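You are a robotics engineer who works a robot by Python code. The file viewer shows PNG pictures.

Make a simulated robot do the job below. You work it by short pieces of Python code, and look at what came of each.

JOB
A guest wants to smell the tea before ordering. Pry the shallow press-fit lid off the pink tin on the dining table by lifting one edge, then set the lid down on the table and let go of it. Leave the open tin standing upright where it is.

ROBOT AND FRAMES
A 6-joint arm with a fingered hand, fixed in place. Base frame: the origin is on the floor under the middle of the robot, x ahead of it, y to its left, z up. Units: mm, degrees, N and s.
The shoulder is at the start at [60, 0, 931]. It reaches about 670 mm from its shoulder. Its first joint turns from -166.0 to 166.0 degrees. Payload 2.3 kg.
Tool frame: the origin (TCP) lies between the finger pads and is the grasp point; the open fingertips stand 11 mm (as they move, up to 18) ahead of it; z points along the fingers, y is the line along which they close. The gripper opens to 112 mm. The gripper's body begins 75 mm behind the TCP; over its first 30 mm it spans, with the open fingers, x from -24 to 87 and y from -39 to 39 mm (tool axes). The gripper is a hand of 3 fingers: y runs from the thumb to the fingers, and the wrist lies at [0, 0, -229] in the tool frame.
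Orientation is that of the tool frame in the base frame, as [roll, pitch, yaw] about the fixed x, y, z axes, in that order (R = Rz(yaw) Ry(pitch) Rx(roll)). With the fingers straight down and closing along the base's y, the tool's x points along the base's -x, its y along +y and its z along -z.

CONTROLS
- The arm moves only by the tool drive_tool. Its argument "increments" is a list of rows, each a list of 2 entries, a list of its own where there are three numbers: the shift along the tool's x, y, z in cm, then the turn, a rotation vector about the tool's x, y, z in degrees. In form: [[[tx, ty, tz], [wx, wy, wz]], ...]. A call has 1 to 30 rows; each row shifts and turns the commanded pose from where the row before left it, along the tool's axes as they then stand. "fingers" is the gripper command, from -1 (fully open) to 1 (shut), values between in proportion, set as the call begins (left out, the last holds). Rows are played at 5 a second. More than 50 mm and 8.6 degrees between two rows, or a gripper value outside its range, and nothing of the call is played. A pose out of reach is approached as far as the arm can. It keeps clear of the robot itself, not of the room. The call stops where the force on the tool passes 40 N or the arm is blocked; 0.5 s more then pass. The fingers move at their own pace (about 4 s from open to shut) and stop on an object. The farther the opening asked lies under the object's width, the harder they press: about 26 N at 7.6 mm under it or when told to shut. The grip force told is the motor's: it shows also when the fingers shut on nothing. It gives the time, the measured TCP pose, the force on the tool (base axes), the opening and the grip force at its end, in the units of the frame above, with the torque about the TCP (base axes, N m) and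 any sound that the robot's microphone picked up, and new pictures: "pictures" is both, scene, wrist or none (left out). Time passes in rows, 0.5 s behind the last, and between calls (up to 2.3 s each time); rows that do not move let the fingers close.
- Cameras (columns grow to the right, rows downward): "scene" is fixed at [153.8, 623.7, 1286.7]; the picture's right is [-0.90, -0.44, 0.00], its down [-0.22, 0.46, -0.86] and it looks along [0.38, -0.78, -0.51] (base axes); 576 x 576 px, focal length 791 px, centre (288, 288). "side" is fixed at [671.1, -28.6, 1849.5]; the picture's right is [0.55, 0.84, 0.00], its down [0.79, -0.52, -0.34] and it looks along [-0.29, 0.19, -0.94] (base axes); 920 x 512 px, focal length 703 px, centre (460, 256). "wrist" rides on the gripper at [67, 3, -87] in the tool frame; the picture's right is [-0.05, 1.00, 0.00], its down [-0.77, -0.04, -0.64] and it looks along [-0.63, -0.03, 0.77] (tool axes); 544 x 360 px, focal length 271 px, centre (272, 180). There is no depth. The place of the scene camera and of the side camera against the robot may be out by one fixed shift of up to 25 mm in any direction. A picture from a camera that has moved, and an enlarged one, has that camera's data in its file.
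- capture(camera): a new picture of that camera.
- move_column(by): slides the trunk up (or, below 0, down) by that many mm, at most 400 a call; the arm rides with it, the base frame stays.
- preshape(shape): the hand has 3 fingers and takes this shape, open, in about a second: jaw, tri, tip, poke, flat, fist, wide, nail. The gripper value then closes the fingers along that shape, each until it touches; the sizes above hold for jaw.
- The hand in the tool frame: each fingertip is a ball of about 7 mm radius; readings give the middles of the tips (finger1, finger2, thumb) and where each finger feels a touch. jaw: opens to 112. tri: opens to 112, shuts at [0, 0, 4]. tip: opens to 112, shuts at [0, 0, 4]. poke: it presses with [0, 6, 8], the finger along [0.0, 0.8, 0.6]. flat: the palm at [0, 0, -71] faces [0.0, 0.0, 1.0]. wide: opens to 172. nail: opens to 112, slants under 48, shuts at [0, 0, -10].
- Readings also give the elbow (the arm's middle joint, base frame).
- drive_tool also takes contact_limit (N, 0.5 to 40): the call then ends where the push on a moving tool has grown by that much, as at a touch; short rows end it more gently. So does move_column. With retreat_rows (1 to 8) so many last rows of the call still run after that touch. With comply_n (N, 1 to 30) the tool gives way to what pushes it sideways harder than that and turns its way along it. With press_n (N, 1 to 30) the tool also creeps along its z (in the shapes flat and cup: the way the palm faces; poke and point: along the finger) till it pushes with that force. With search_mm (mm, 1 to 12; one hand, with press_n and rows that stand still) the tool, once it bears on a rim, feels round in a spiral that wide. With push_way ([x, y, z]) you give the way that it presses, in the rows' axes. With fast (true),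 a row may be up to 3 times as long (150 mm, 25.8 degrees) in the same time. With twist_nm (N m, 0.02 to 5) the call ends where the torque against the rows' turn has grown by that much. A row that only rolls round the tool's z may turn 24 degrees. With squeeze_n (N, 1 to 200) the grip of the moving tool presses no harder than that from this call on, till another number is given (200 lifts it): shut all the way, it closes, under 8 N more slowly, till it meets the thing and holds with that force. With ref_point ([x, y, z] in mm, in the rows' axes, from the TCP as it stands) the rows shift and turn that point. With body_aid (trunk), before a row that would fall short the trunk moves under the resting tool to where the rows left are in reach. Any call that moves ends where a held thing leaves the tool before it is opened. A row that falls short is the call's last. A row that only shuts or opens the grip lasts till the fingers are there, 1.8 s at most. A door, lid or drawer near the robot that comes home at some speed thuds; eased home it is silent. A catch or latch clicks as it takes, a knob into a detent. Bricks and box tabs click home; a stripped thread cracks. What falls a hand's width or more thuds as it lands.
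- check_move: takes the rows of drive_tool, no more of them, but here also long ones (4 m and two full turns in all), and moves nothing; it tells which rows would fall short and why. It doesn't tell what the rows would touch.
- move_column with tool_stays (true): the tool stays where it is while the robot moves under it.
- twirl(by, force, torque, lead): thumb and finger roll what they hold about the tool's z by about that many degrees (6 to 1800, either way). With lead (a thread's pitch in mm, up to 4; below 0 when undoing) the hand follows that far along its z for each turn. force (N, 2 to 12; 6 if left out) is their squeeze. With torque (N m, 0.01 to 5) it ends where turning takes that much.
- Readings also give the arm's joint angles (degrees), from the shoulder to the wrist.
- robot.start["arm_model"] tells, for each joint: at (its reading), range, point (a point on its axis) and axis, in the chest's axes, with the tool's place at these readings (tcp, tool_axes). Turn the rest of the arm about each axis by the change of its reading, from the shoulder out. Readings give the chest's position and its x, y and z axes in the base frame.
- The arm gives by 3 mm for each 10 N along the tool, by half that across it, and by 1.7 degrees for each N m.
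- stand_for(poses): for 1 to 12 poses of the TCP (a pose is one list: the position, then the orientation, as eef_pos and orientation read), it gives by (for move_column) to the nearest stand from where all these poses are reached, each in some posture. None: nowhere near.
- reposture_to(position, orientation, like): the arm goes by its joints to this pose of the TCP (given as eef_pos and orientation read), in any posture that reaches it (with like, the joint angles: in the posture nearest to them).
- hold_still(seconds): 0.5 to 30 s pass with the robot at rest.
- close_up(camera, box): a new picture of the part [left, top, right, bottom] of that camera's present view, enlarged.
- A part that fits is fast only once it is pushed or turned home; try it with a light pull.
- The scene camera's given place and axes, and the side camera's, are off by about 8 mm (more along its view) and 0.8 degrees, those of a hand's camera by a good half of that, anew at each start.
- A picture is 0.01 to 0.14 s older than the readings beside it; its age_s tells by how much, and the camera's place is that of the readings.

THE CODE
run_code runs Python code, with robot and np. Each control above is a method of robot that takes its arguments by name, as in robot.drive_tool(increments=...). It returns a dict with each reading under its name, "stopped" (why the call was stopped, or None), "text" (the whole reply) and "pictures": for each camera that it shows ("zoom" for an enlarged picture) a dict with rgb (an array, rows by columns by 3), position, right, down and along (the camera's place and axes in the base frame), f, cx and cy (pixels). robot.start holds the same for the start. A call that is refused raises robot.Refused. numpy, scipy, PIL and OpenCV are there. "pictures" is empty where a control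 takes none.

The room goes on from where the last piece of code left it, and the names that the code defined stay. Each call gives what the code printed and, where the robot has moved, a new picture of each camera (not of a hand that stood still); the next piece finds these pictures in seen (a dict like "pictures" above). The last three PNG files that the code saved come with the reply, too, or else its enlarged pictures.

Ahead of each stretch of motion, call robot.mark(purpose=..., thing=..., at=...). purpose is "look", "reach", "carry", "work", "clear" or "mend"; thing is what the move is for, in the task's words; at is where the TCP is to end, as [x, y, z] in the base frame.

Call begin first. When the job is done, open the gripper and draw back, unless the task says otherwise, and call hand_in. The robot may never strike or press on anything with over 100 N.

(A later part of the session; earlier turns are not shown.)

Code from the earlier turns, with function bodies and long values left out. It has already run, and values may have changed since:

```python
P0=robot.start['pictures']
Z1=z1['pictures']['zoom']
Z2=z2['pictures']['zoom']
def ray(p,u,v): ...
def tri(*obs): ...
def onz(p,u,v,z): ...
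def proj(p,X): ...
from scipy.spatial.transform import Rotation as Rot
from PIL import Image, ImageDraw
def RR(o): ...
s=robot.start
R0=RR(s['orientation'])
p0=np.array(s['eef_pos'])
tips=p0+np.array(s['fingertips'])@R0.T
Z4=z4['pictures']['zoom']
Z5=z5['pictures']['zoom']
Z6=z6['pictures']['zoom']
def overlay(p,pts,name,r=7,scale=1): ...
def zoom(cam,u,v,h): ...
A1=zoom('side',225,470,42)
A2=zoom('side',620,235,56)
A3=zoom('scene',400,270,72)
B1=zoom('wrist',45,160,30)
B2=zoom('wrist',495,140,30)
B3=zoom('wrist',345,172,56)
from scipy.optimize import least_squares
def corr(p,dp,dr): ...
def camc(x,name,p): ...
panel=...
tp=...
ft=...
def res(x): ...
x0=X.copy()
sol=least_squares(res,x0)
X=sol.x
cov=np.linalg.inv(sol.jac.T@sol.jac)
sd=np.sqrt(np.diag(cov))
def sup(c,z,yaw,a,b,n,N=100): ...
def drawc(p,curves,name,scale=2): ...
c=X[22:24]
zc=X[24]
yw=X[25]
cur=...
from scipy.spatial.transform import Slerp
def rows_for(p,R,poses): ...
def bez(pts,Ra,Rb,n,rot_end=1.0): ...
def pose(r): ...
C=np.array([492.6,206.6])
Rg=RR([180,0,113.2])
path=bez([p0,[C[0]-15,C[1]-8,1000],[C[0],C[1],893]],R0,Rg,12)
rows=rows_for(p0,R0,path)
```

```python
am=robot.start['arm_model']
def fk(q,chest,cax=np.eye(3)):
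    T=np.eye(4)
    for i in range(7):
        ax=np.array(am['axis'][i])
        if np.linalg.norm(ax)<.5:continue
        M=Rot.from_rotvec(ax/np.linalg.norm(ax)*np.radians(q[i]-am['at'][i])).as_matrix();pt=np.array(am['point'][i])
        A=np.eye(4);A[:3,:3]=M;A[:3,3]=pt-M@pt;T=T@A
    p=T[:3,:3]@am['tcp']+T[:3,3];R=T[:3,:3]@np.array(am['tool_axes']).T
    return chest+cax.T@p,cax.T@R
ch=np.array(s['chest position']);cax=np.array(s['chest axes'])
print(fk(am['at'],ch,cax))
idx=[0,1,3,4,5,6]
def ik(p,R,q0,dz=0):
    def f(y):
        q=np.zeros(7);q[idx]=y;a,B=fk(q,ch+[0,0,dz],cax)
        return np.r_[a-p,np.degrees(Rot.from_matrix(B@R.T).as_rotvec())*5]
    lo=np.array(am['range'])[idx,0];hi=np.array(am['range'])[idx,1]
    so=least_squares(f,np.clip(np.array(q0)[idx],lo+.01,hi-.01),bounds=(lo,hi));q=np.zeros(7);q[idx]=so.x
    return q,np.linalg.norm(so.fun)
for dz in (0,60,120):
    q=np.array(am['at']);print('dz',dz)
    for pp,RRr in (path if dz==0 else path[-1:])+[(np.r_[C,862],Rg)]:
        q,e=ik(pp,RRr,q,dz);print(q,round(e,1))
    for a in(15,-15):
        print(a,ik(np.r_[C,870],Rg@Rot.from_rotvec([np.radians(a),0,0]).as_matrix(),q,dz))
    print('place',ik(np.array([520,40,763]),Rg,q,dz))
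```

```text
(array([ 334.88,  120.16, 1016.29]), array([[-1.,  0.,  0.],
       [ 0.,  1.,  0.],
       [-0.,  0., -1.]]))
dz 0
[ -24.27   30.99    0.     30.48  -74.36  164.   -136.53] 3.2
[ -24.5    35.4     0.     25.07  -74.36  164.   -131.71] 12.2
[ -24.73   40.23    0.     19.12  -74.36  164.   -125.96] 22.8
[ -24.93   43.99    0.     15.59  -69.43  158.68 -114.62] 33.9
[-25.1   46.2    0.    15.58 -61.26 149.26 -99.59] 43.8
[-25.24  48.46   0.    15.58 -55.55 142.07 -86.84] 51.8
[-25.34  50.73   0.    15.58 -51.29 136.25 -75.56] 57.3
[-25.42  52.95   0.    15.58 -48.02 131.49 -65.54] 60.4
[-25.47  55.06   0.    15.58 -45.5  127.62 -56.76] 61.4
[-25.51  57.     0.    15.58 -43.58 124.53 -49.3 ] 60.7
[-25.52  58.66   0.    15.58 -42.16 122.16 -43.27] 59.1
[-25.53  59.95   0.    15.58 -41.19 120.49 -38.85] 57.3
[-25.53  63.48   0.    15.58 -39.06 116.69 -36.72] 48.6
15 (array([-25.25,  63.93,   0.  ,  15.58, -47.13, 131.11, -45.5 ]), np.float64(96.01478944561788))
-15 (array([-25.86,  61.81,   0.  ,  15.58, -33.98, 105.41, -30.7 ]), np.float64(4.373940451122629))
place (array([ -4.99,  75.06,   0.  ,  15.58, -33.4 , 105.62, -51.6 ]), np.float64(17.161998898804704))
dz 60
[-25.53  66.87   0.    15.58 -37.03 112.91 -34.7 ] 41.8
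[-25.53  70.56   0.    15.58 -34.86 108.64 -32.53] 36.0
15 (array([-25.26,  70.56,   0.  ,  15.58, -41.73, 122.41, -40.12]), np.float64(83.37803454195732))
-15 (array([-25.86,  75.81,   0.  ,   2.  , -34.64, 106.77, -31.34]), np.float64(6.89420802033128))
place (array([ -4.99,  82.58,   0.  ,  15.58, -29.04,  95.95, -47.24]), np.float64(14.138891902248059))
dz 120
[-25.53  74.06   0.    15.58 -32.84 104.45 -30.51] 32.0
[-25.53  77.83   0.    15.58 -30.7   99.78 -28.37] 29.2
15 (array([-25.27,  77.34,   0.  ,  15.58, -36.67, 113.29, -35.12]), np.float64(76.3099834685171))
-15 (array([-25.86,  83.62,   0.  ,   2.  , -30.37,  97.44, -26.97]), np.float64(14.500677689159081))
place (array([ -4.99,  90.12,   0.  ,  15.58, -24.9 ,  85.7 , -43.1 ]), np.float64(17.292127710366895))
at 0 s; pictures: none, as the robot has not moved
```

```python
yaw=23.2
ex=np.array([np.cos(np.radians(yaw)),np.sin(np.radians(yaw)),0]);ey=np.array([-ex[1],ex[0],0]);ez=np.array([0,0,1.])
def rv(ax,a):return Rot.from_rotvec(np.array(ax)*np.radians(a)).as_matrix()
def Rgrasp(th):return rv(ey,-th)@RR([180,0,180+yaw])
for th in(18,20,22,25):
    Rg=Rgrasp(th);pg=np.r_[C,857.5]-4*Rg[:,2];print('th',th,Rg[:,2])
    q,e=ik(pg-35*Rg[:,2],Rg,am['at']);print(' pre',q,round(e,1))
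    q,e=ik(pg,Rg,q);print(' grasp',q,round(e,1))
    for sg in(1,-1):
        H=np.r_[C,860]-sg*39*ey;M=rv(ex,sg*15)
        qq,e=ik(H+M@(pg-H),M@Rg,q);print(' pry',sg,qq,round(e,1))
        qq,e=ik(H+M@(pg-H)+[0,0,25],M@Rg,q);print('  lift',sg,qq,round(e,1))
    for pl in([500,90],[450,320]):
        qq,e=ik(np.r_[pl,762],Rg,q);print(' place',pl,qq,round(e,1))
```

```text
th 18 [ 0.28  0.12 -0.95]
 pre [ -26.03   47.66    0.     37.41  -28.23   91.86 -114.43] 0.0
 grasp [ -25.96   50.74    0.     40.59  -25.09   83.84 -111.27] 0.0
 pry 1 [ -17.83   51.77    0.     37.88   -9.13   87.81 -121.02] 0.0
  lift 1 [ -17.82   59.44    0.     15.58  -17.83  106.37 -124.93] 0.6
 pry -1 [ -33.98   56.12    0.     29.32  -46.41   95.08 -109.32] 0.0
  lift -1 [ -33.99   59.69    0.     15.58  -51.74  107.44 -118.  ] 4.6
 place [500, 90] [  -9.45   46.43    0.     76.19   -5.6    46.58 -120.29] 0.0
 place [450, 320] [-41.95  68.92   0.    31.02 -27.17  74.35 -89.98] 0.0
th 20 [ 0.31  0.13 -0.94]
 pre [ -26.1    42.61    0.     47.71  -24.78   82.6  -110.63] 0.0
 grasp [ -26.01   46.73    0.     48.92  -22.39   75.93 -108.22] 0.0
 pry 1 [ -17.82   47.4     0.     46.93   -5.35   79.62 -119.47] 0.0
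  lift 1 [ -17.82   49.38    0.     36.37  -10.15   90.05 -120.81] 0.0
 pry -1 [ -34.09   50.27    0.     41.47  -43.23   84.86 -103.  ] 0.0
  lift -1 [ -34.09   54.2     0.     26.92  -47.76   97.96 -111.74] 0.0
 place [500, 90] [  -9.17   44.9     0.     79.98   -2.69   41.76 -120.6 ] 0.0
 place [450, 320] [-42.28  64.08   0.    41.61 -25.51  65.14 -85.3 ] 0.0
th 22 [ 0.34  0.15 -0.93]
 pre [ -26.16   38.81    0.     55.5   -22.28   75.13 -107.75] 0.0
 grasp [ -26.07   43.57    0.     55.59  -20.28   69.16 -105.72] 0.0
 pry 1 [ -17.83   44.05    0.     53.94   -2.15   72.83 -118.44] 0.0
  lift 1 [ -17.83   44.78    0.     45.86   -6.25   81.55 -119.08] 0.0
 pry -1 [-34.19  46.4    0.    49.57 -41.55  77.42 -98.51] 0.0
  lift -1 [ -34.19   47.74    0.     40.27  -44.06   86.89 -104.81] 0.0
 place [500, 90] [  -8.89   43.53    0.     83.53    0.55   37.08 -121.4 ] 0.0
 place [450, 320] [-42.6   60.84   0.    48.97 -24.91  58.08 -81.33] 0.0
th 25 [ 0.39  0.17 -0.91]
 pre [ -26.27   34.23    0.     65.02  -19.37   65.41 -104.15] 0.0
 grasp [ -26.15   39.7     0.     63.94  -17.74   60.11 -102.48] 0.0
 pry 1 [ -17.86   40.      0.     62.59    2.25   63.9  -117.52] 0.0
  lift 1 [ -17.86   39.81    0.     56.21   -1.57   71.47 -117.48] 0.0
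 pry -1 [-34.32  41.96   0.    59.03 -40.24  68.11 -92.79] 0.0
  lift -1 [-34.32  42.04   0.    52.16 -41.54  75.91 -98.19] 0.0
 place [500, 90] [  -8.45   41.75    0.     88.51    6.41   30.3  -123.86] 0.0
 place [450, 320] [-43.11  57.25   0.    57.57 -25.25  49.11 -75.47] 0.0
at 0 s; pictures: none, as the robot has not moved
```

```python
Rg=Rgrasp(20);pg=np.r_[C,857.5]-4*Rg[:,2];pre=pg-32*Rg[:,2]
path=bez([p0,pre-70*Rg[:,2],pre],R0,Rg,10,rot_end=0.8)
q=np.array(am['at'])
for pp,S in path:
    q,e=ik(pp,S,q);print(pp,q,round(e,1))
rows=rows_for(p0,R0,path)
print(np.array([[np.linalg.norm(a)*10,np.linalg.norm(b)] for a,b in rows]).T)
print(robot.check_move(increments=rows+[[[0,0,3.2],[0,0,0]]])['text'])
```

```text
[ 350.93  131.36 1007.73] [ -24.59   28.14    0.     36.81  -61.94  149.65 -128.85] 0.0
[370.78 142.47 997.36] [ -25.18   32.59    0.     32.3   -58.51  144.85 -127.1 ] 0.0
[392.59 154.62 984.71] [ -25.7    37.24    0.     27.98  -54.39  138.86 -125.23] 0.0
[414.19 166.54 970.43] [ -26.08   40.43    0.     26.88  -48.44  129.82 -122.06] 0.0
[433.83 177.27 955.19] [ -26.29   41.07    0.     31.04  -41.06  117.35 -117.83] 0.0
[450.35 186.15 939.71] [ -26.33   40.28    0.     37.9   -34.29  104.24 -114.52] 0.0
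[463.15 192.88 924.76] [ -26.22   39.02    0.     45.37  -28.67   92.04 -112.58] 0.0
[472.24 197.49 911.15] [ -26.11   39.73    0.     48.34  -25.84   85.45 -111.74] 0.0
[478.05 200.3  899.72] [ -26.11   41.82    0.     47.65  -25.18   83.67 -111.04] 0.0
[481.28 201.75 891.33] [ -26.09   42.91    0.     47.92  -24.54   81.95 -110.39] 0.0
[[19.2  25.   27.99 28.51 27.08 24.31 20.8  17.   13.12  9.11]
 [ 2.44  3.36  4.05  4.51  4.74  4.74  4.51  2.22  0.    0.  ]]
every row is in reach
fingertips at the last pose, as now bent (base frame): [[459.0, 259.0, 853.0], [477.0, 266.0, 860.0], [517.0, 147.0, 857.0]]
at 0 s; pictures: scene, wrist, side
```

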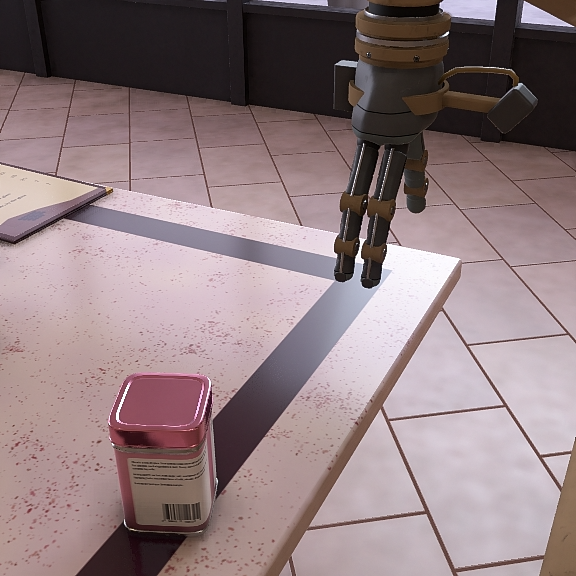

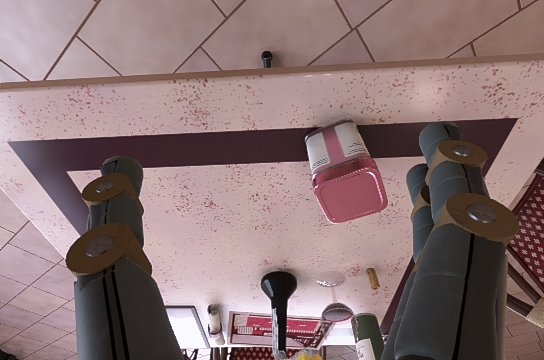

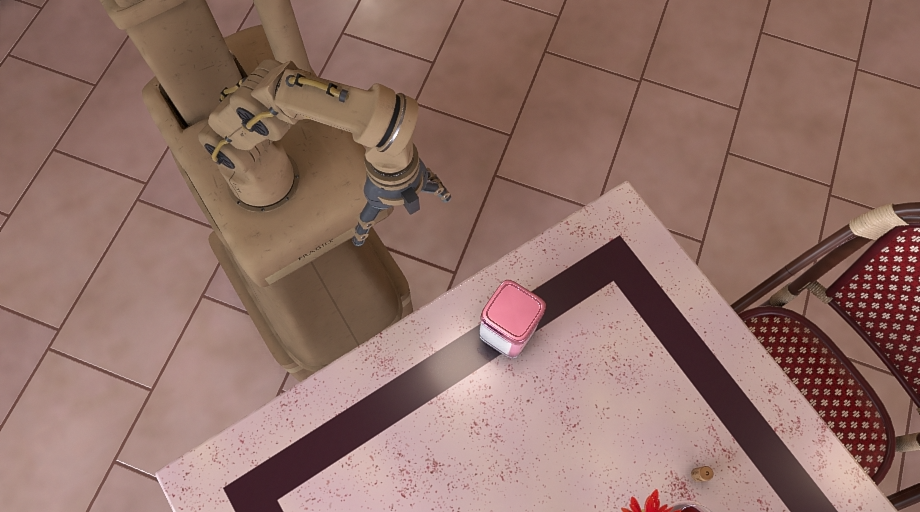

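```python
robot.mark(purpose='reach',thing='lid of the pink tin',at=pg.round(1).tolist())
r=robot.drive_tool(increments=rows,fingers=1-2*95/112)
print(r['text']);r1=r
D1=zoom('scene',165,395,90);D2=zoom('side',505,305,60);D3=robot.capture(camera='wrist')['pictures']['wrist']
```

```text
time_s: 3.1
eef_pos: [481.5, 201.5, 890.6]
orientation: [-179.8, 19.8, -156.9]
force: [0.4, 0.1, 0.3]
moment: [0.0, -0.02, 0.0]
opening: 93.0
grasp_force: 0.1
shape: jaw
fingertips: [[9.3, 53.9, 5.1], [-9.4, 53.6, 5.2], [0.5, -56.0, 3.0]]
joint angles: [-25.8, 42.6, 0.0, 48.1, -24.6, 82.2, -110.7]
elbow: [221.6, 77.2, 1078.8]
joints allow a turn about the tool's z of: [280.0, -60.0]
trunk travel left (down, up): [-286.0, 304.0]
chest position: [-0.5, 1.4, 932.1]
chest axes: [[1.0, 0.0, 0.0002], [0.0, 1.0, -0.0017], [-0.0002, 0.0017, 1.0]]
at 3 s; pictures: scene, wrist, side, 019_zoom.png, 020_zoom.png
```

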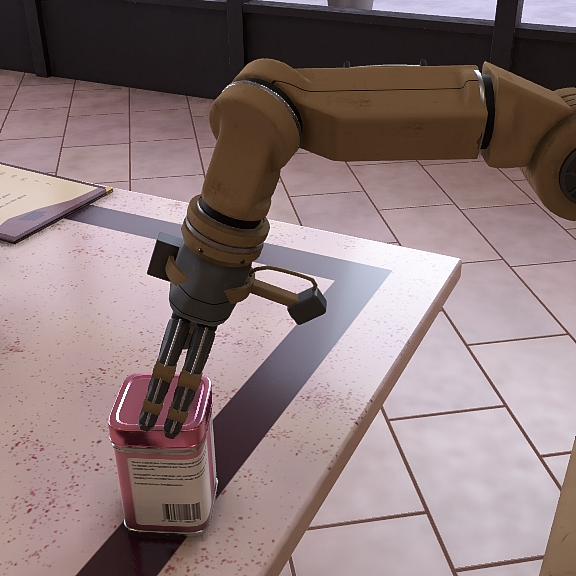

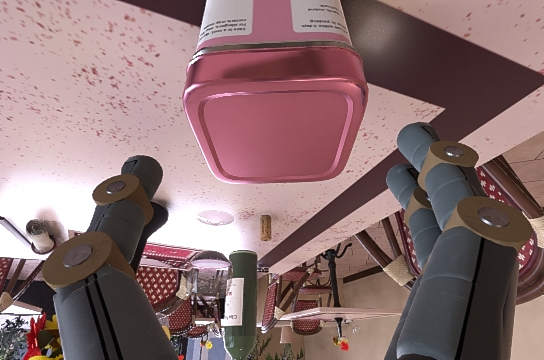

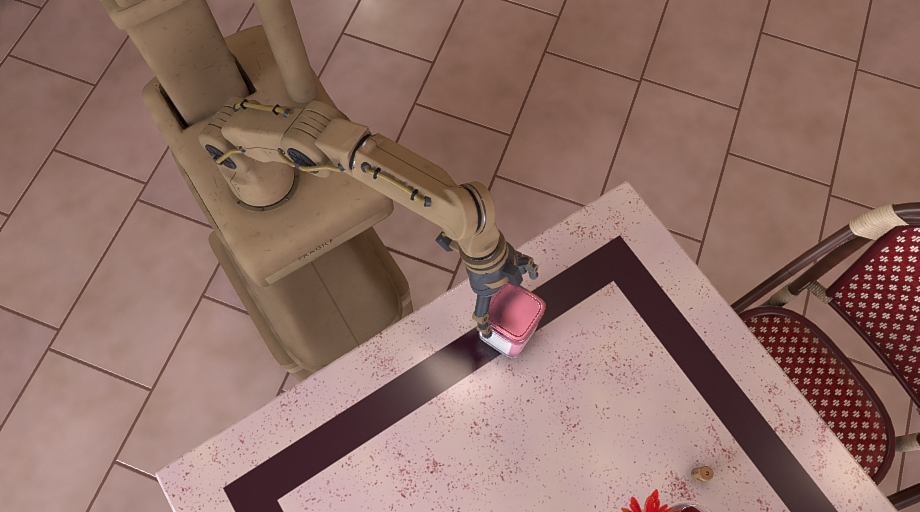

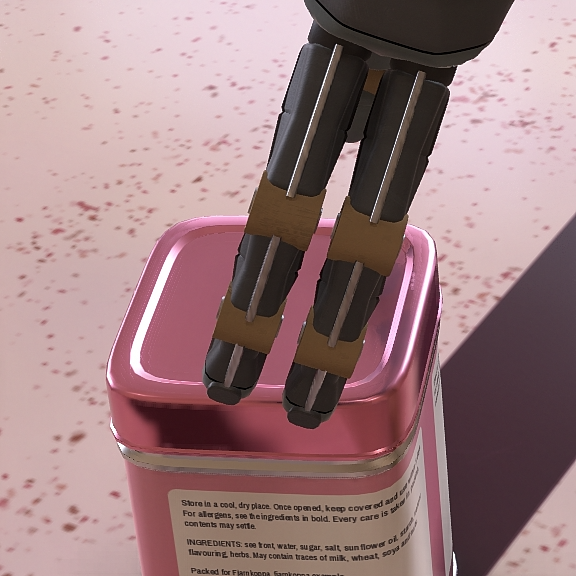

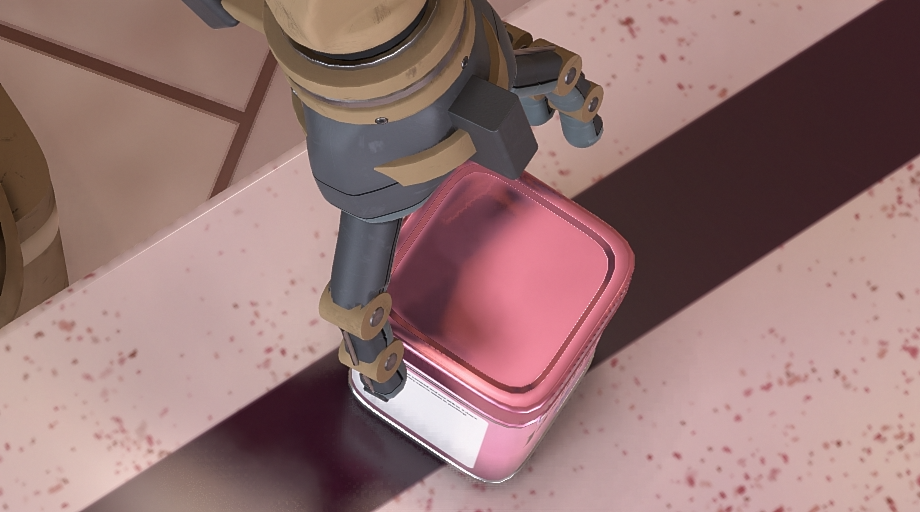

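```python
def wcorr(p,r,x=None):
    x=X if x is None else x
    M=RR(r['orientation'])@R0.T
    return corr(p,M@x[15:18],M@x[18:21])
def tipsof(r):
    p,R=pose(r);return p+np.array(r['fingertips'])@R.T
D4=zoom('wrist',275,115,85)
cur=[sup(c,zc,yw,X[26],X[27],X[28]),sup(c,zc-1,yw,39.2,39.2,X[28]),sup(c,849.5,yw,39.5,39.5,X[28])]
drawc(wcorr(D4,r1),cur,'c.png')
overlay(camc(X,'scene',D1),tipsof(r1),'a.png',scale=2);overlay(camc(X,'side',D2),tipsof(r1),'b.png',scale=2)
```

```text
at 3 s; pictures: c.png, a.png, b.png
```

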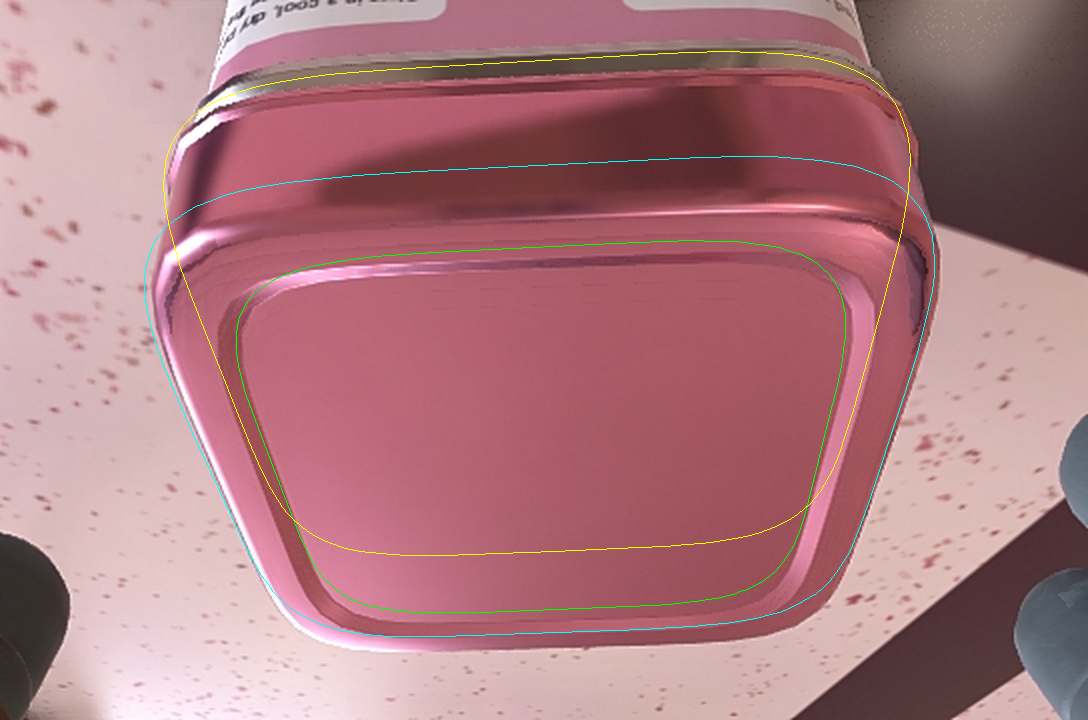

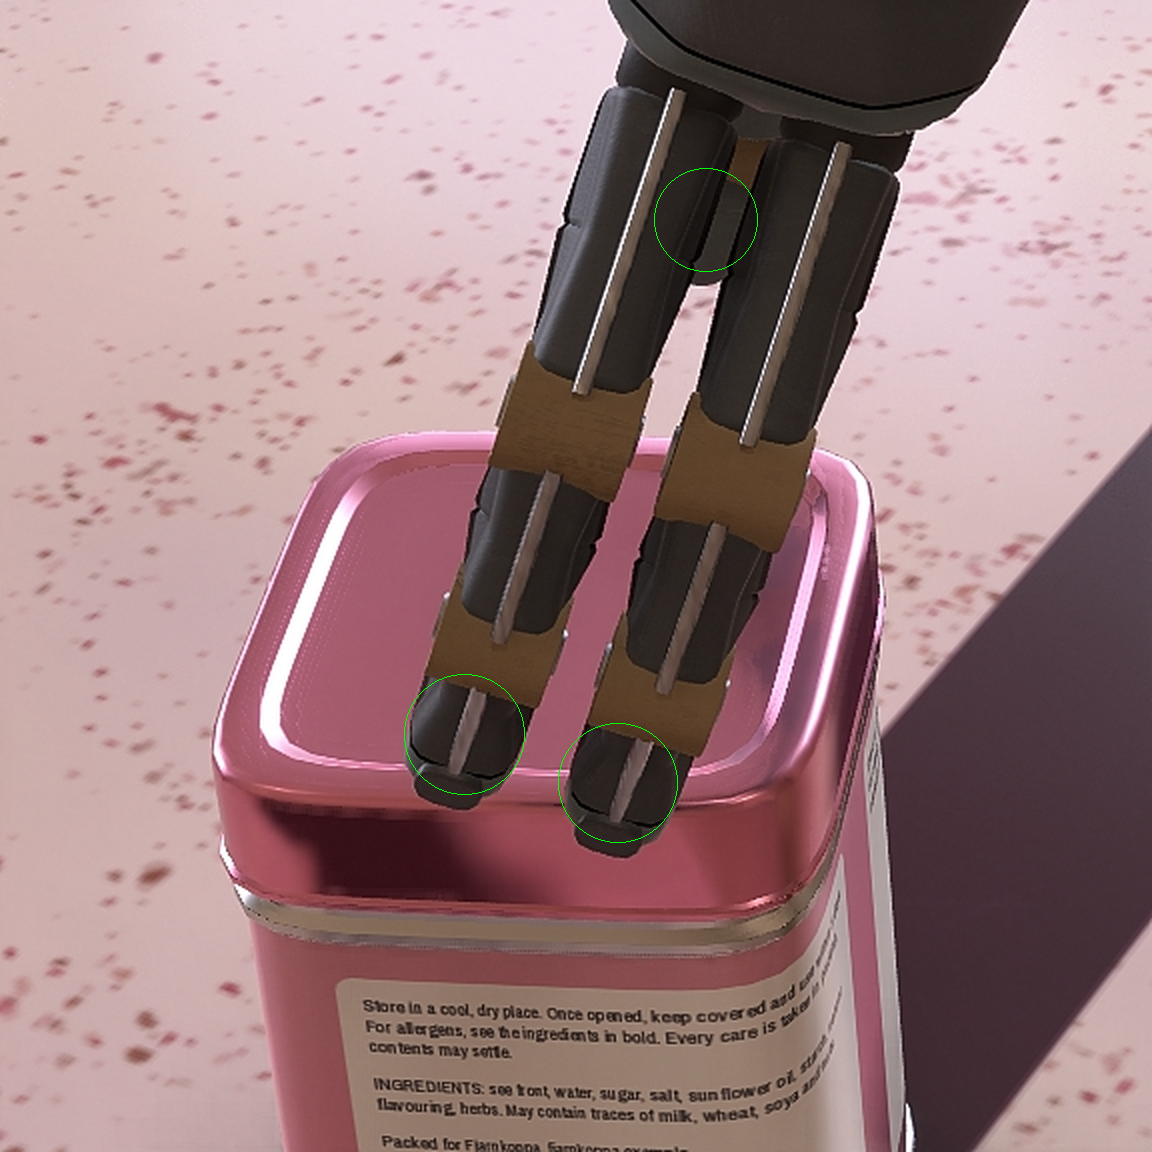

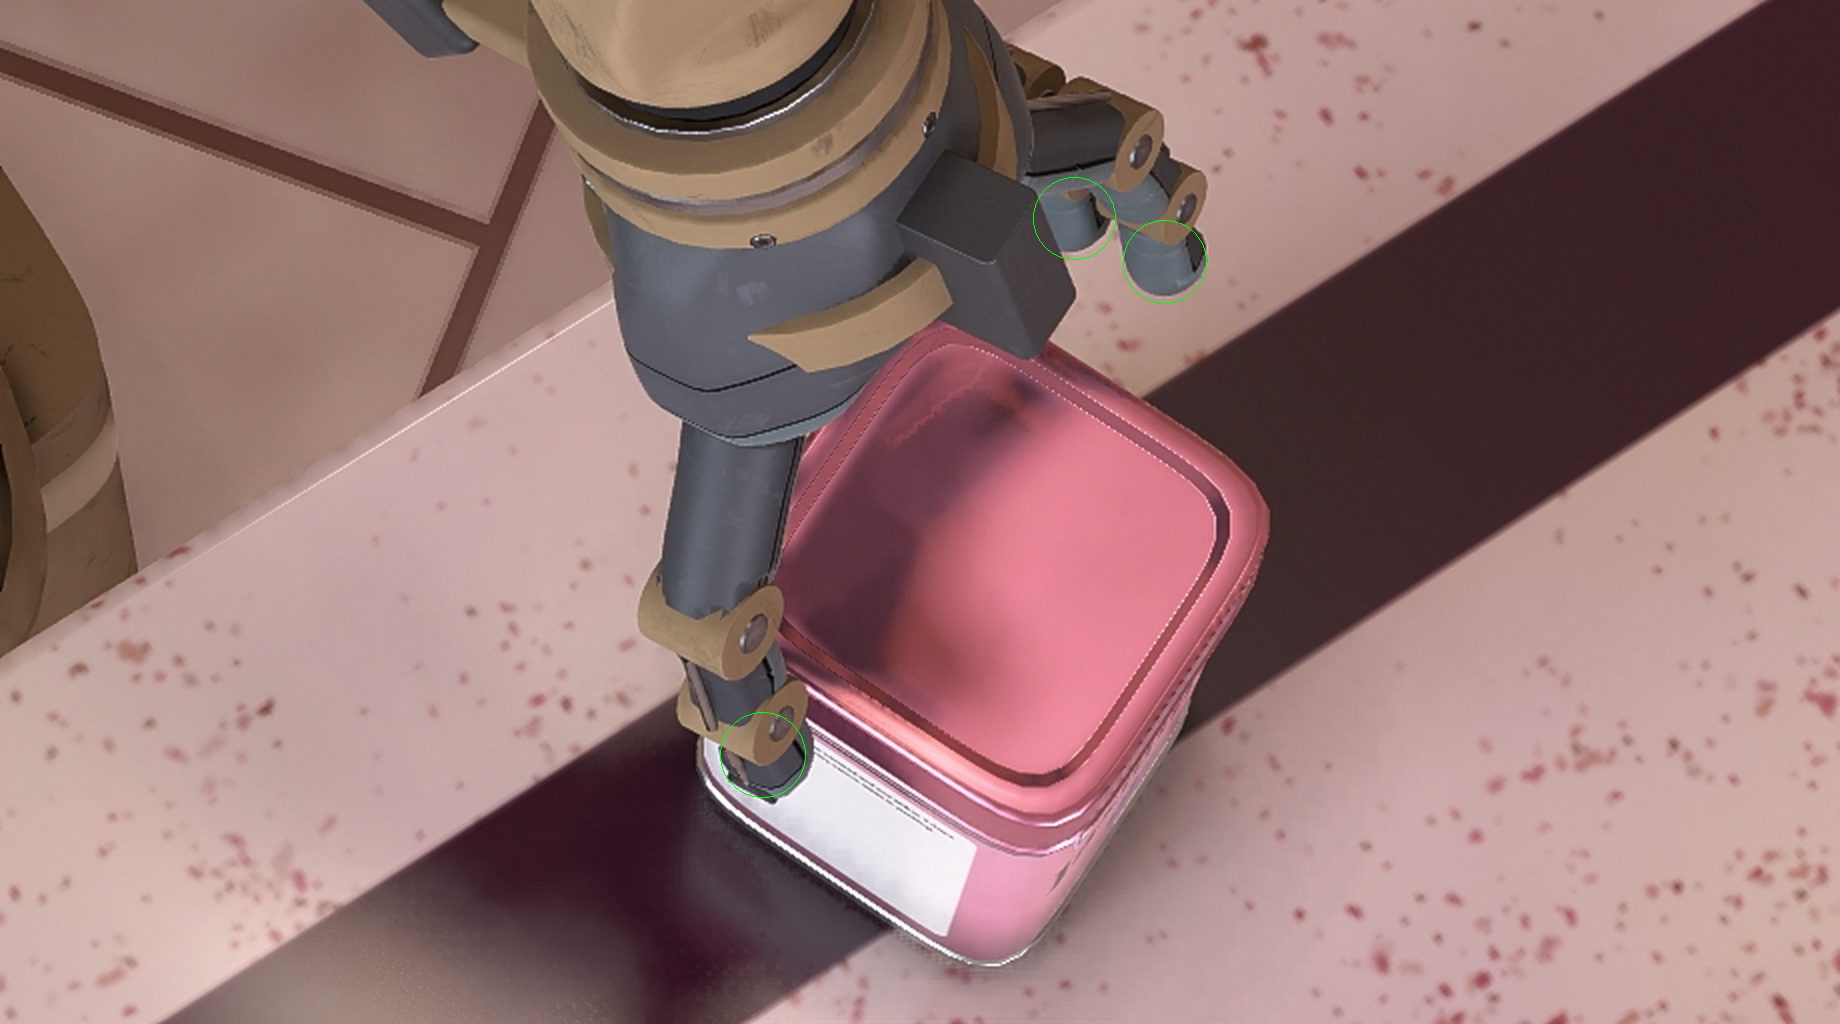

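```python
pan2=np.array([(245,335),(265,420),(300,520),(335,595),(375,617),(450,622),(600,618),(720,607),(775,588),(805,530),(830,420),(847,325),(835,285)])/2
sk2=np.array([(300,93),(500,80),(700,70),(820,72),(918,150),(168,185)])/2
sk1=[(150,392),(300,397),(400,399),(47,355),(543,165)]
t1=tipsof(r1)
ft2=[('scene',D1,0,310,392),('scene',D1,1,233,367),('side',D2,1,582,128),('side',D2,2,384,379)]
def sres(q,pts,cx,cy,cz,yaw,a,b,n,sg):
    o=[]
    for u,v in pts:
        Xx=onz(q,u,v,cz)[:2]-[cx,cy];c_,s_=np.cos(np.radians(yaw)),np.sin(np.radians(yaw))
        e,f=c_*Xx[0]+s_*Xx[1],-s_*Xx[0]+c_*Xx[1]
        o.append(((abs(e/a)**n+abs(f/b)**n)**(1/n)-1)*a/sg)
    return o
def res2(x):
    r=list(res(x));cx,cy,cz,yaw,a,b,n=x[22:29];q=wcorr(D4,r1,x)
    r+=sres(q,pan2,cx,cy,cz,yaw,a,b,n,.5)
    r+=sres(q,sk2,cx,cy,x[37],yaw,x[38],x[38],n,.5)
    r+=sres(camc(x,'scene',Z4),sk1,cx,cy,x[37],yaw,x[38],x[38],n,.5)
    for nm,p,i,u,v in ft2:
        q=camc(x,nm,p);D=(t1[i]-q['position'])@q['along']
        r+=list((proj(q,t1[i])-[u,v])/q['f']*D/1.0)
    return np.array(r)
sol=least_squares(res2,np.r_[X[:37],850,39.5]);X=sol.x
sd=np.sqrt(np.diag(np.linalg.inv(sol.jac.T@sol.jac)))
print(X[:21].reshape(-1,3));print(X[21:]);print(sd[21:]);print(sol.cost)
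c=X[22:24];zc=X[24];yw=X[25]
cur=[sup(c,zc,yw,X[26],X[27],X[28]),sup(c,zc,yw,X[38]-.8,X[38]-.8,X[28]),sup(c,X[37],yw,X[38],X[38],X[28]),sup(c,X[21],yw,38,38,X[28])]
drawc(wcorr(D4,r1),cur,'c.png');drawc(camc(X,'scene',Z1),cur,'a.png')
```

```text
[[13.17  0.51 -7.47]
 [ 4.28 -0.92 -7.69]
 [-0.22 -0.42  0.27]
 [-1.47  1.03  6.1 ]
 [ 1.01  0.16 -0.03]
 [ 0.21 -0.94 -0.98]
 [-0.03 -0.03 -0.28]]
[ 752.13  492.74  207.02  866.02   23.13   31.27   31.13    5.17  459.37
 -281.39  518.35 -222.6   459.14  460.76  386.57 -353.6   850.27   39.51]
[1.33 0.47 0.42 0.56 0.4  0.18 0.18 0.24 1.54 1.87 1.59 1.61 1.04 1.6
 1.81 2.41 0.68 0.34]
27.865587635662948
at 3 s; pictures: c.png, a.png
```

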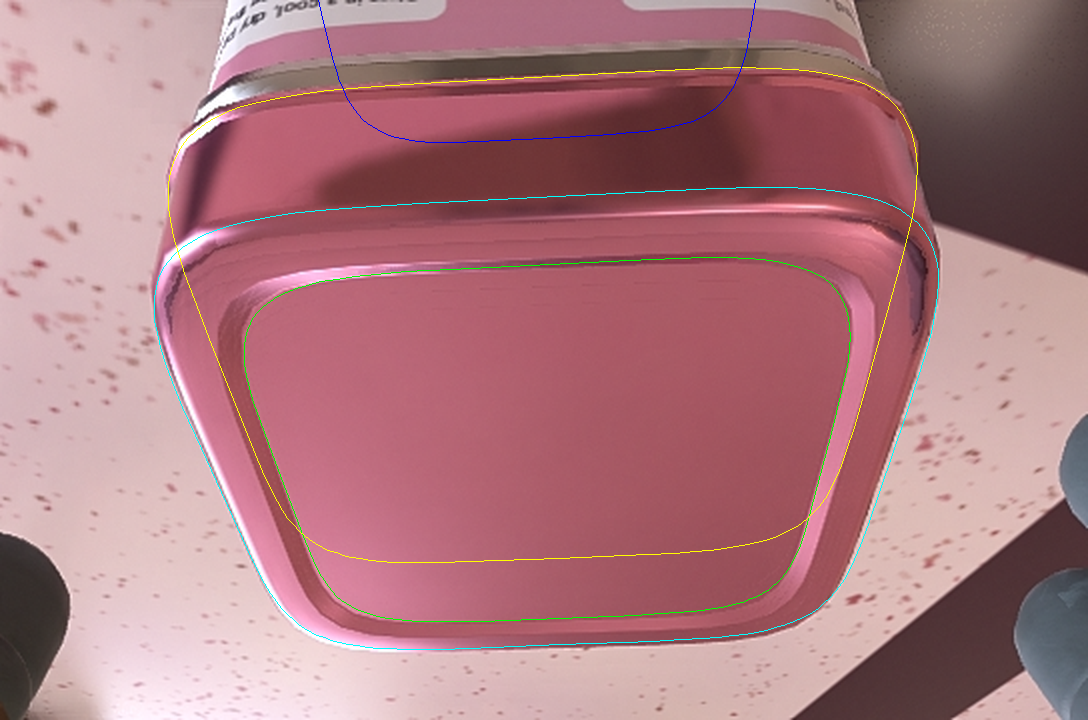

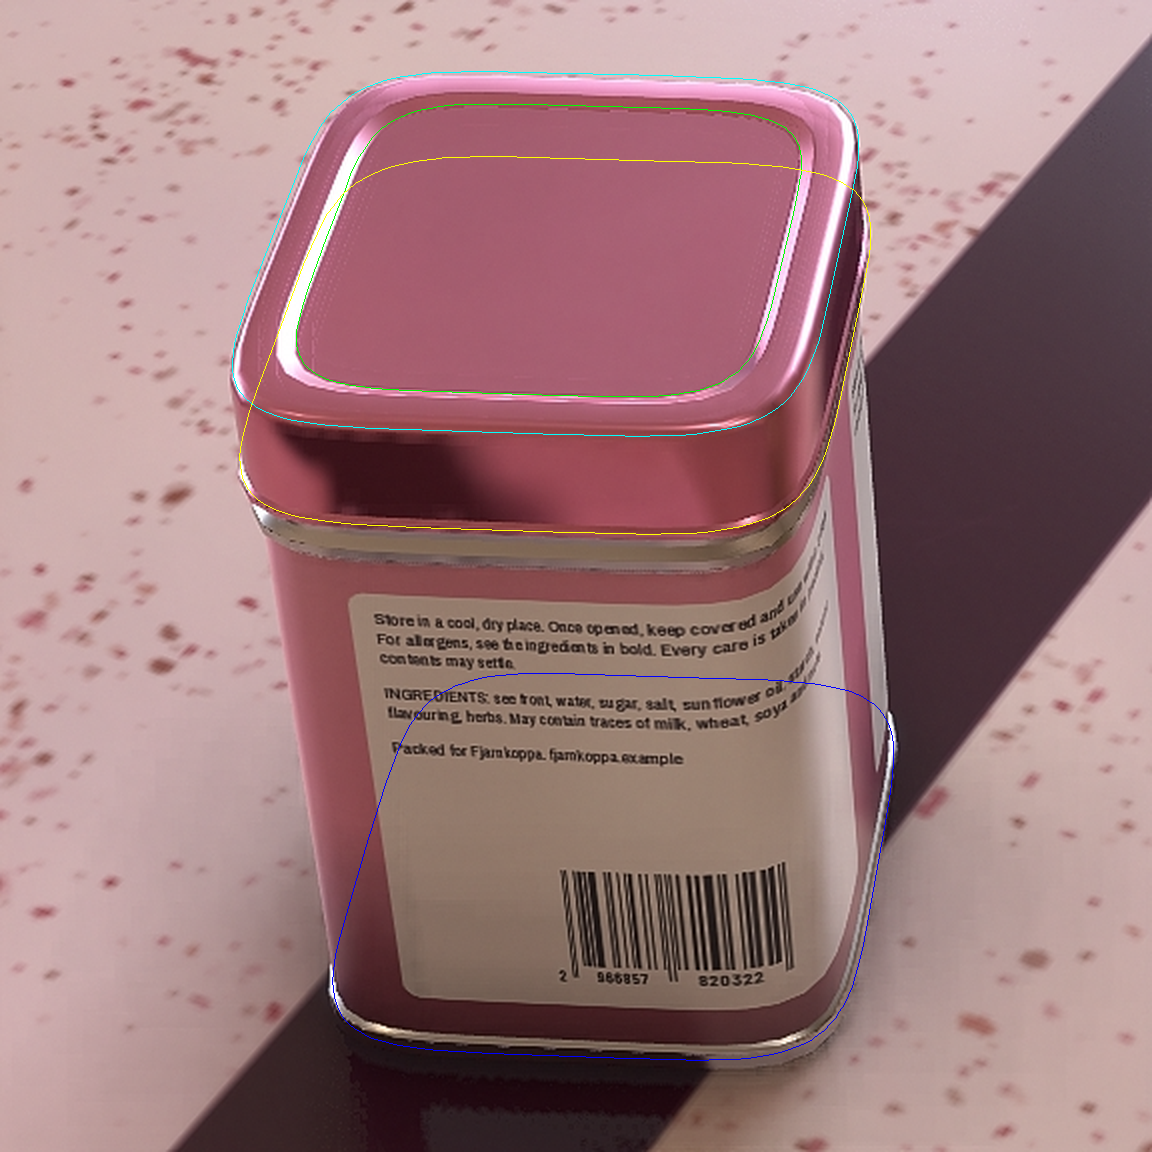

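```python
C=X[22:24].copy()
pg=np.r_[C,859.8]-4.5*Rg[:,2]+0.7*ey
robot.mark(purpose='reach',thing='lid of the pink tin',at=pg.round(1).tolist())
pa,Ra=pre,Rg
r=robot.drive_tool(increments=rows_for(pa,Ra,[(pa+(pg-pa)*t,Rg) for t in(.35,.7,.92,1)]),fingers=1-2*88/112)
print(r['text']);print(pg,tipsof(r));r2=r
if r['stopped'] is None and np.linalg.norm(r['force'])<2 and np.linalg.norm(np.array(r['eef_pos'])-pg)<2.5:
    r=robot.drive_tool(increments=[[[0,0,0],[0,0,0]]],fingers=1)
    print(r['text']);print(tipsof(r));r3=r
E1=zoom('scene',165,455,95);E2=zoom('side',505,310,60);E3=zoom('wrist',275,180,130)
```

```text
time_s: 4.4
eef_pos: [490.3, 207.1, 863.3]
orientation: [-179.8, 19.8, -156.9]
force: [0.0, -0.5, -0.6]
moment: [-0.01, 0.0, -0.03]
opening: 86.1
grasp_force: 0.0
shape: jaw
fingertips: [[9.9, 50.3, 4.7], [-10.2, 50.3, 4.8], [-0.2, -52.1, 3.4]]
joint angles: [-26.0, 46.7, 0.0, 47.9, -23.0, 77.5, -108.7]
elbow: [230.0, 80.8, 1068.0]
joints allow a turn about the tool's z of: [280.0, -60.0]
trunk travel left (down, up): [-286.0, 304.0]
chest position: [-0.5, 1.4, 932.1]
chest axes: [[1.0, 0.0, 0.0002], [0.0, 1.0, -0.0018], [-0.0002, 0.0018, 1.0]]
[491.05 207.05 864.03] [[463.52 250.35 855.36]
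 [480.95 257.78 862.07]
 [511.92 159.67 860.34]]
time_s: 5.7
eef_pos: [490.2, 207.1, 863.6]
orientation: [-179.8, 19.8, -156.9]
force: [0.0, 0.5, -0.7]
mean force: [-0.21, 0.12, 0.17]
moment: [0.0, 0.0, -0.01]
opening: 73.9
grasp_force: 26.1
shape: jaw
fingertips: [[9.2, 44.7, 5.2], [-10.4, 44.1, 4.9], [0.3, -44.8, 3.6]]
touch: [[10.0, 40.1, 6.0], [-10.2, 39.7, 5.0], [-0.6, -41.6, 2.8]]
joint angles: [-26.0, 46.7, 0.0, 47.9, -23.1, 77.5, -108.7]
elbow: [230.0, 80.8, 1068.0]
joints allow a turn about the tool's z of: [280.0, -60.0]
trunk travel left (down, up): [-286.0, 304.0]
chest position: [-0.6, 1.6, 932.1]
chest axes: [[1.0, 0.0, 0.0003], [0.0, 1.0, -0.0019], [-0.0003, 0.0019, 1.0]]
[[466.38 245.51 855.44]
 [483.48 252.16 862.37]
 [508.59 166.23 860.26]]
at 6 s; pictures: scene, wrist, side, 026_zoom.png, 027_zoom.png, 028_zoom.png
```

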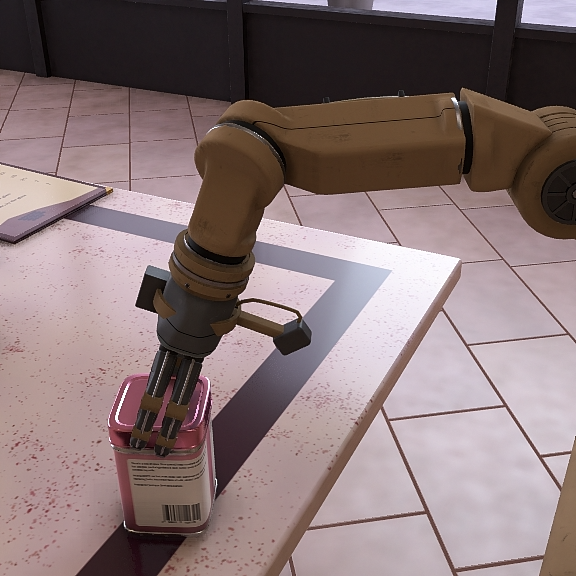

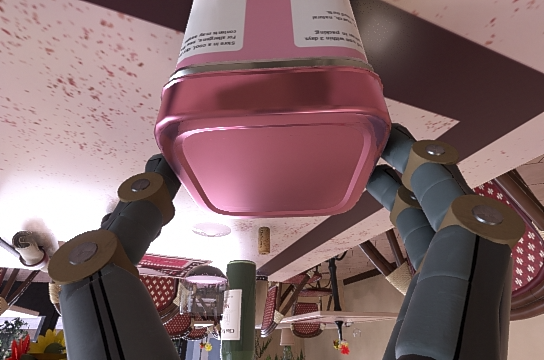

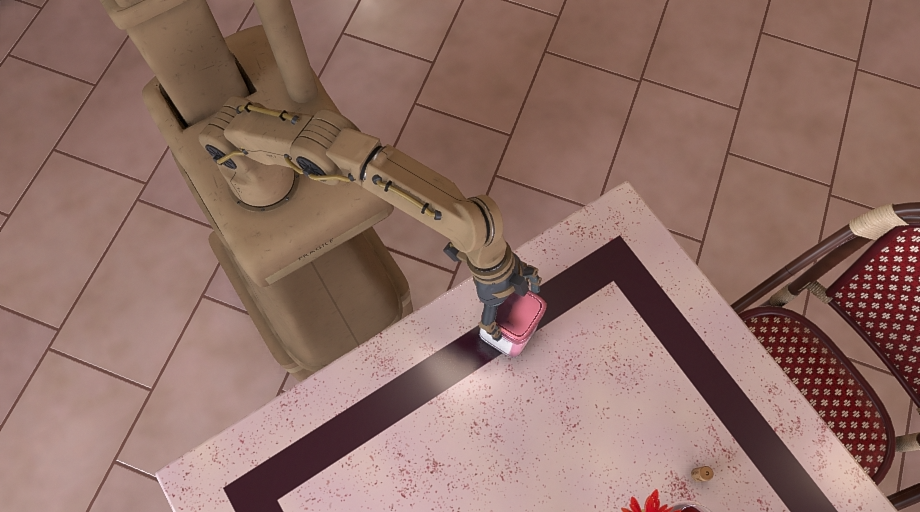

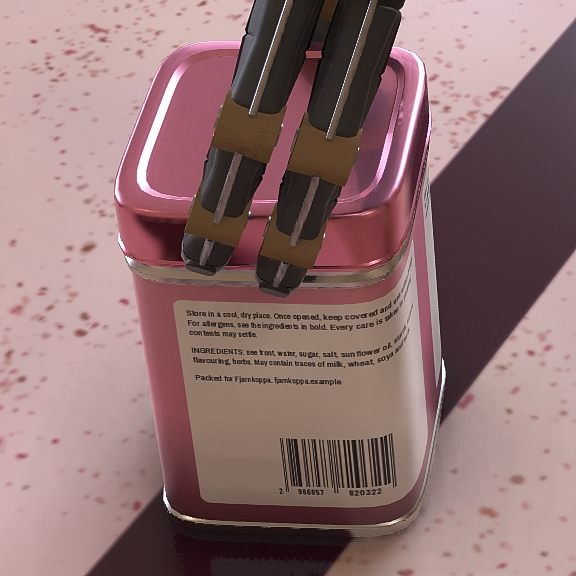

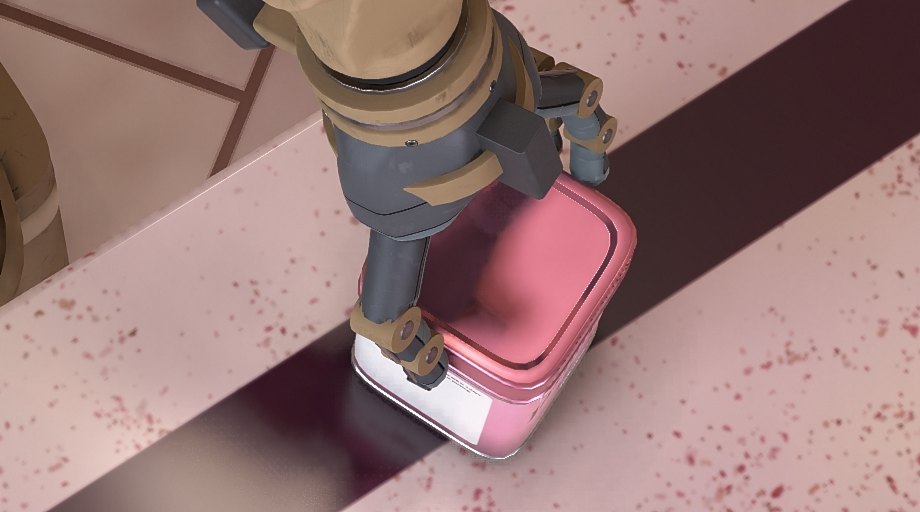

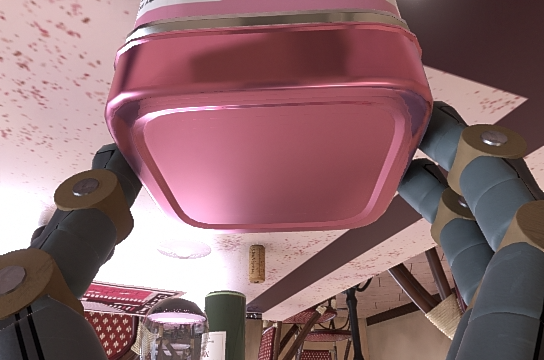

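```python
cp,cR=pg.copy(),Rg.copy()
def go(poses,**kw):
    global cp,cR
    r=robot.drive_tool(increments=rows_for(cp,cR,poses),**kw)
    if r['stopped'] is None: cp,cR=np.array(poses[-1][0]),poses[-1][1]
    else: cp,cR=pose(r)
    return r
B=np.array([ex,ey,ez])
def rep(r):
    print(r['text']);p,R=pose(r)
    print('tin axes F',B@r['force'],'M',B@r['moment'],'dp',B@(p-pose(r3)[0]),'rot',B@np.degrees(Rot.from_matrix(R@pose(r3)[1].T).as_rotvec()))
H=np.r_[C,862]-38*ey
def pry(a,dz,dy=0):
    M=rv(ex,a);return H+M@(pg-H)+dz*ez+dy*ey,M@Rg
ps=[pry(.3,-1.5),pry(1,-2.5),pry(2,-2.8),pry(3,-3),pry(4,-3),pry(5,-3)]
robot.mark(purpose='work',thing='lid of the pink tin',at=ps[-1][0].round(1).tolist())
r=go(ps);rep(r);r4=r
F1=zoom('scene',165,455,95);F2=zoom('side',505,310,60);F3=zoom('wrist',275,130,130)
```

```text
time_s: 7.2
eef_pos: [490.8, 205.6, 864.4]
orientation: [175.6, 20.0, -158.1]
force: [1.7, -2.6, 1.8]
moment: [-0.41, -0.17, -0.02]
opening: 72.6
grasp_force: 26.2
shape: jaw
fingertips: [[9.9, 43.5, 4.6], [-10.4, 44.1, 4.9], [-0.2, -45.4, 3.3]]
touch: [[10.1, 38.9, 4.8], [-10.6, 39.6, 5.1], [-1.3, -42.1, 1.9]]
joint angles: [-23.4, 46.2, 0.0, 48.7, -17.3, 77.0, -112.1]
elbow: [232.4, 73.0, 1068.0]
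joints allow a turn about the tool's z of: [280.0, -60.0]
trunk travel left (down, up): [-286.0, 304.0]
chest position: [-0.5, 1.0, 932.1]
chest axes: [[1.0, -0.0001, 0.0002], [0.0001, 1.0, -0.0013], [-0.0002, 0.0013, 1.0]]
tin axes F [ 0.54 -3.06  1.8 ] M [-0.44  0.01 -0.02] dp [-0.04 -1.62  0.8 ] rot [ 4.32 -0.25  0.37]
at 7 s; pictures: scene, wrist, side, 031_zoom.png, 032_zoom.png, 033_zoom.png
```

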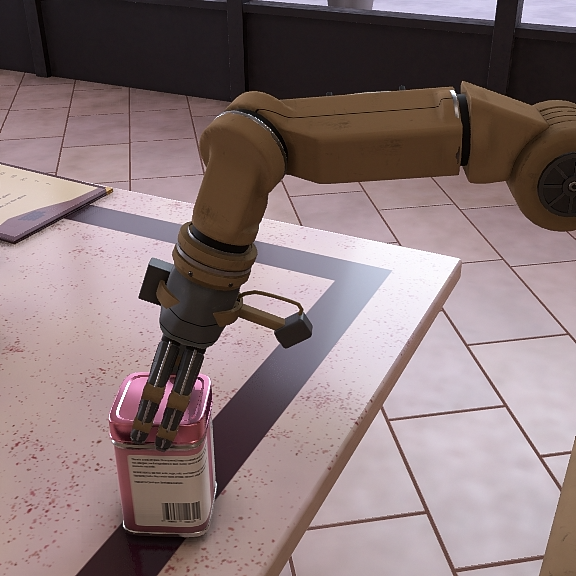

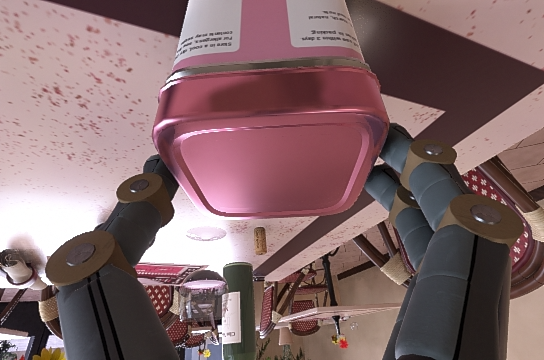

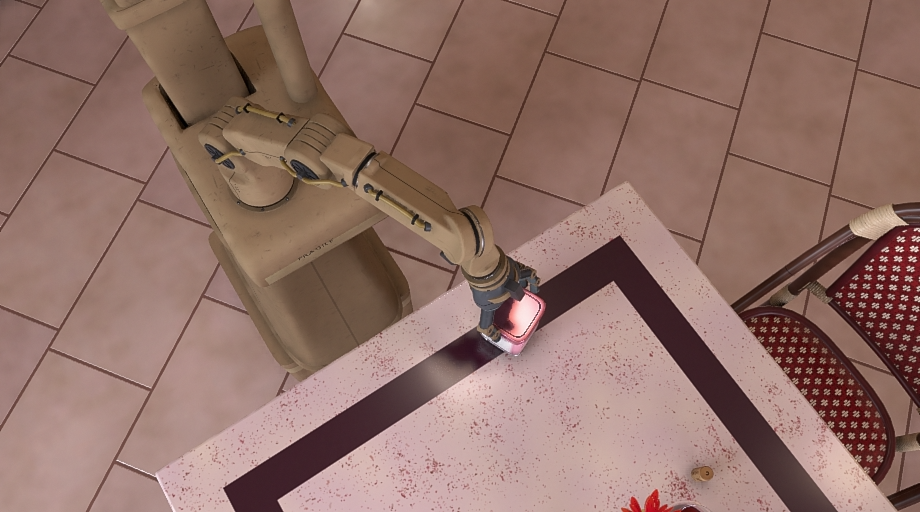

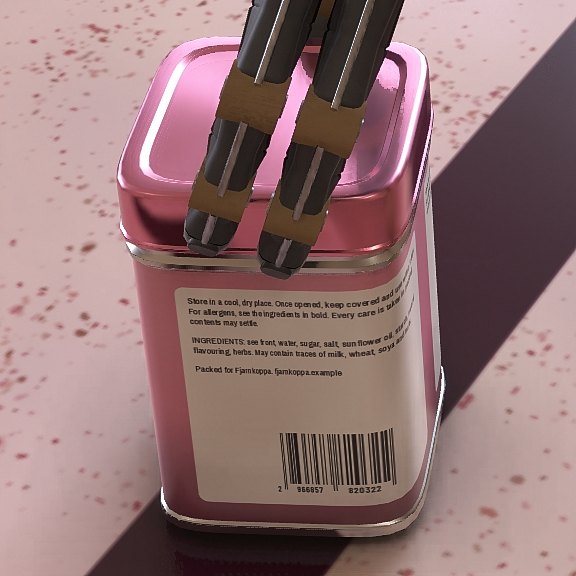

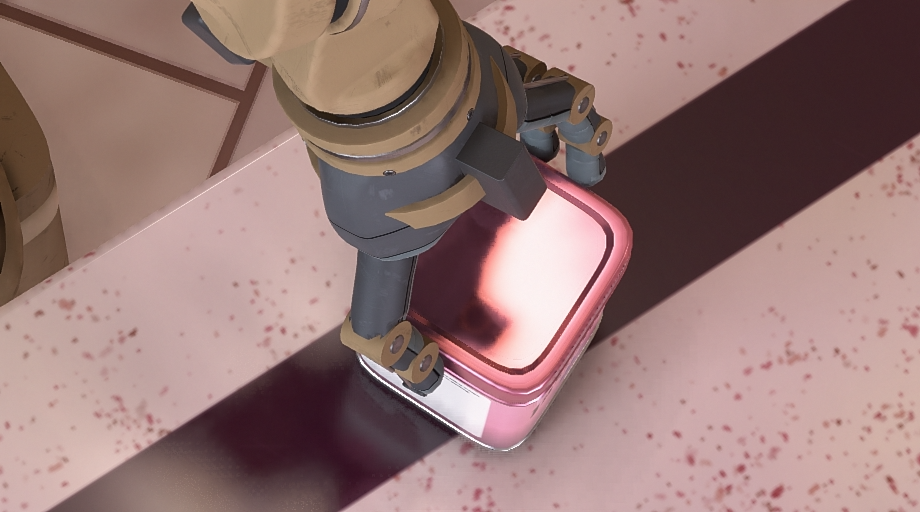

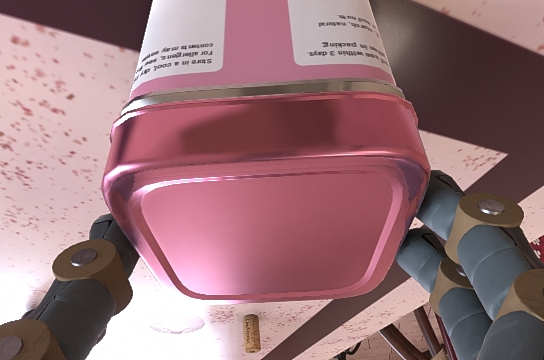

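```python
ps=[pry(5,-4.5,0),pry(5.2,-5,1.5),pry(5.8,-5.5,3.5),pry(6.5,-6,5),pry(7.3,-6,6),pry(8,-6,6.5)]
robot.mark(purpose='work',thing='lid of the pink tin',at=ps[-1][0].round(1).tolist())
r=go(ps,press_n=8,push_way=(cR.T@-ez).tolist());rep(r);r5=r
G1=zoom('scene',165,455,95);G2=zoom('side',505,310,60);G3=zoom('wrist',275,130,130)
```

```text
time_s: 8.7
eef_pos: [487.0, 210.4, 865.1]
orientation: [172.8, 20.1, -159.2]
force: [-0.3, -3.4, 7.6]
moment: [-0.58, -0.24, -0.04]
opening: 71.9
grasp_force: 25.6
shape: jaw
fingertips: [[9.9, 43.5, 4.6], [-10.6, 42.8, 4.8], [0.1, -45.6, 2.8]]
touch: [[10.1, 38.9, 5.5], [-10.2, 39.0, 4.9], [-0.6, -41.6, 1.9]]
joint angles: [-22.8, 45.6, 0.0, 50.4, -13.9, 75.3, -112.3]
elbow: [228.4, 71.3, 1068.3]
joints allow a turn about the tool's z of: [280.0, -60.0]
trunk travel left (down, up): [-286.0, 304.0]
chest position: [-2.2, 1.8, 930.9]
chest axes: [[1.0, 0.0, 0.0011], [0.0, 1.0, -0.0008], [-0.0011, 0.0008, 1.0]]
tin axes F [-1.62 -3.01  7.6 ] M [-0.63  0.01 -0.04] dp [-1.64  4.29  1.5 ] rot [ 6.95 -0.45  0.23]
at 9 s; pictures: scene, wrist, side, 036_zoom.png, 037_zoom.png, 038_zoom.png
```

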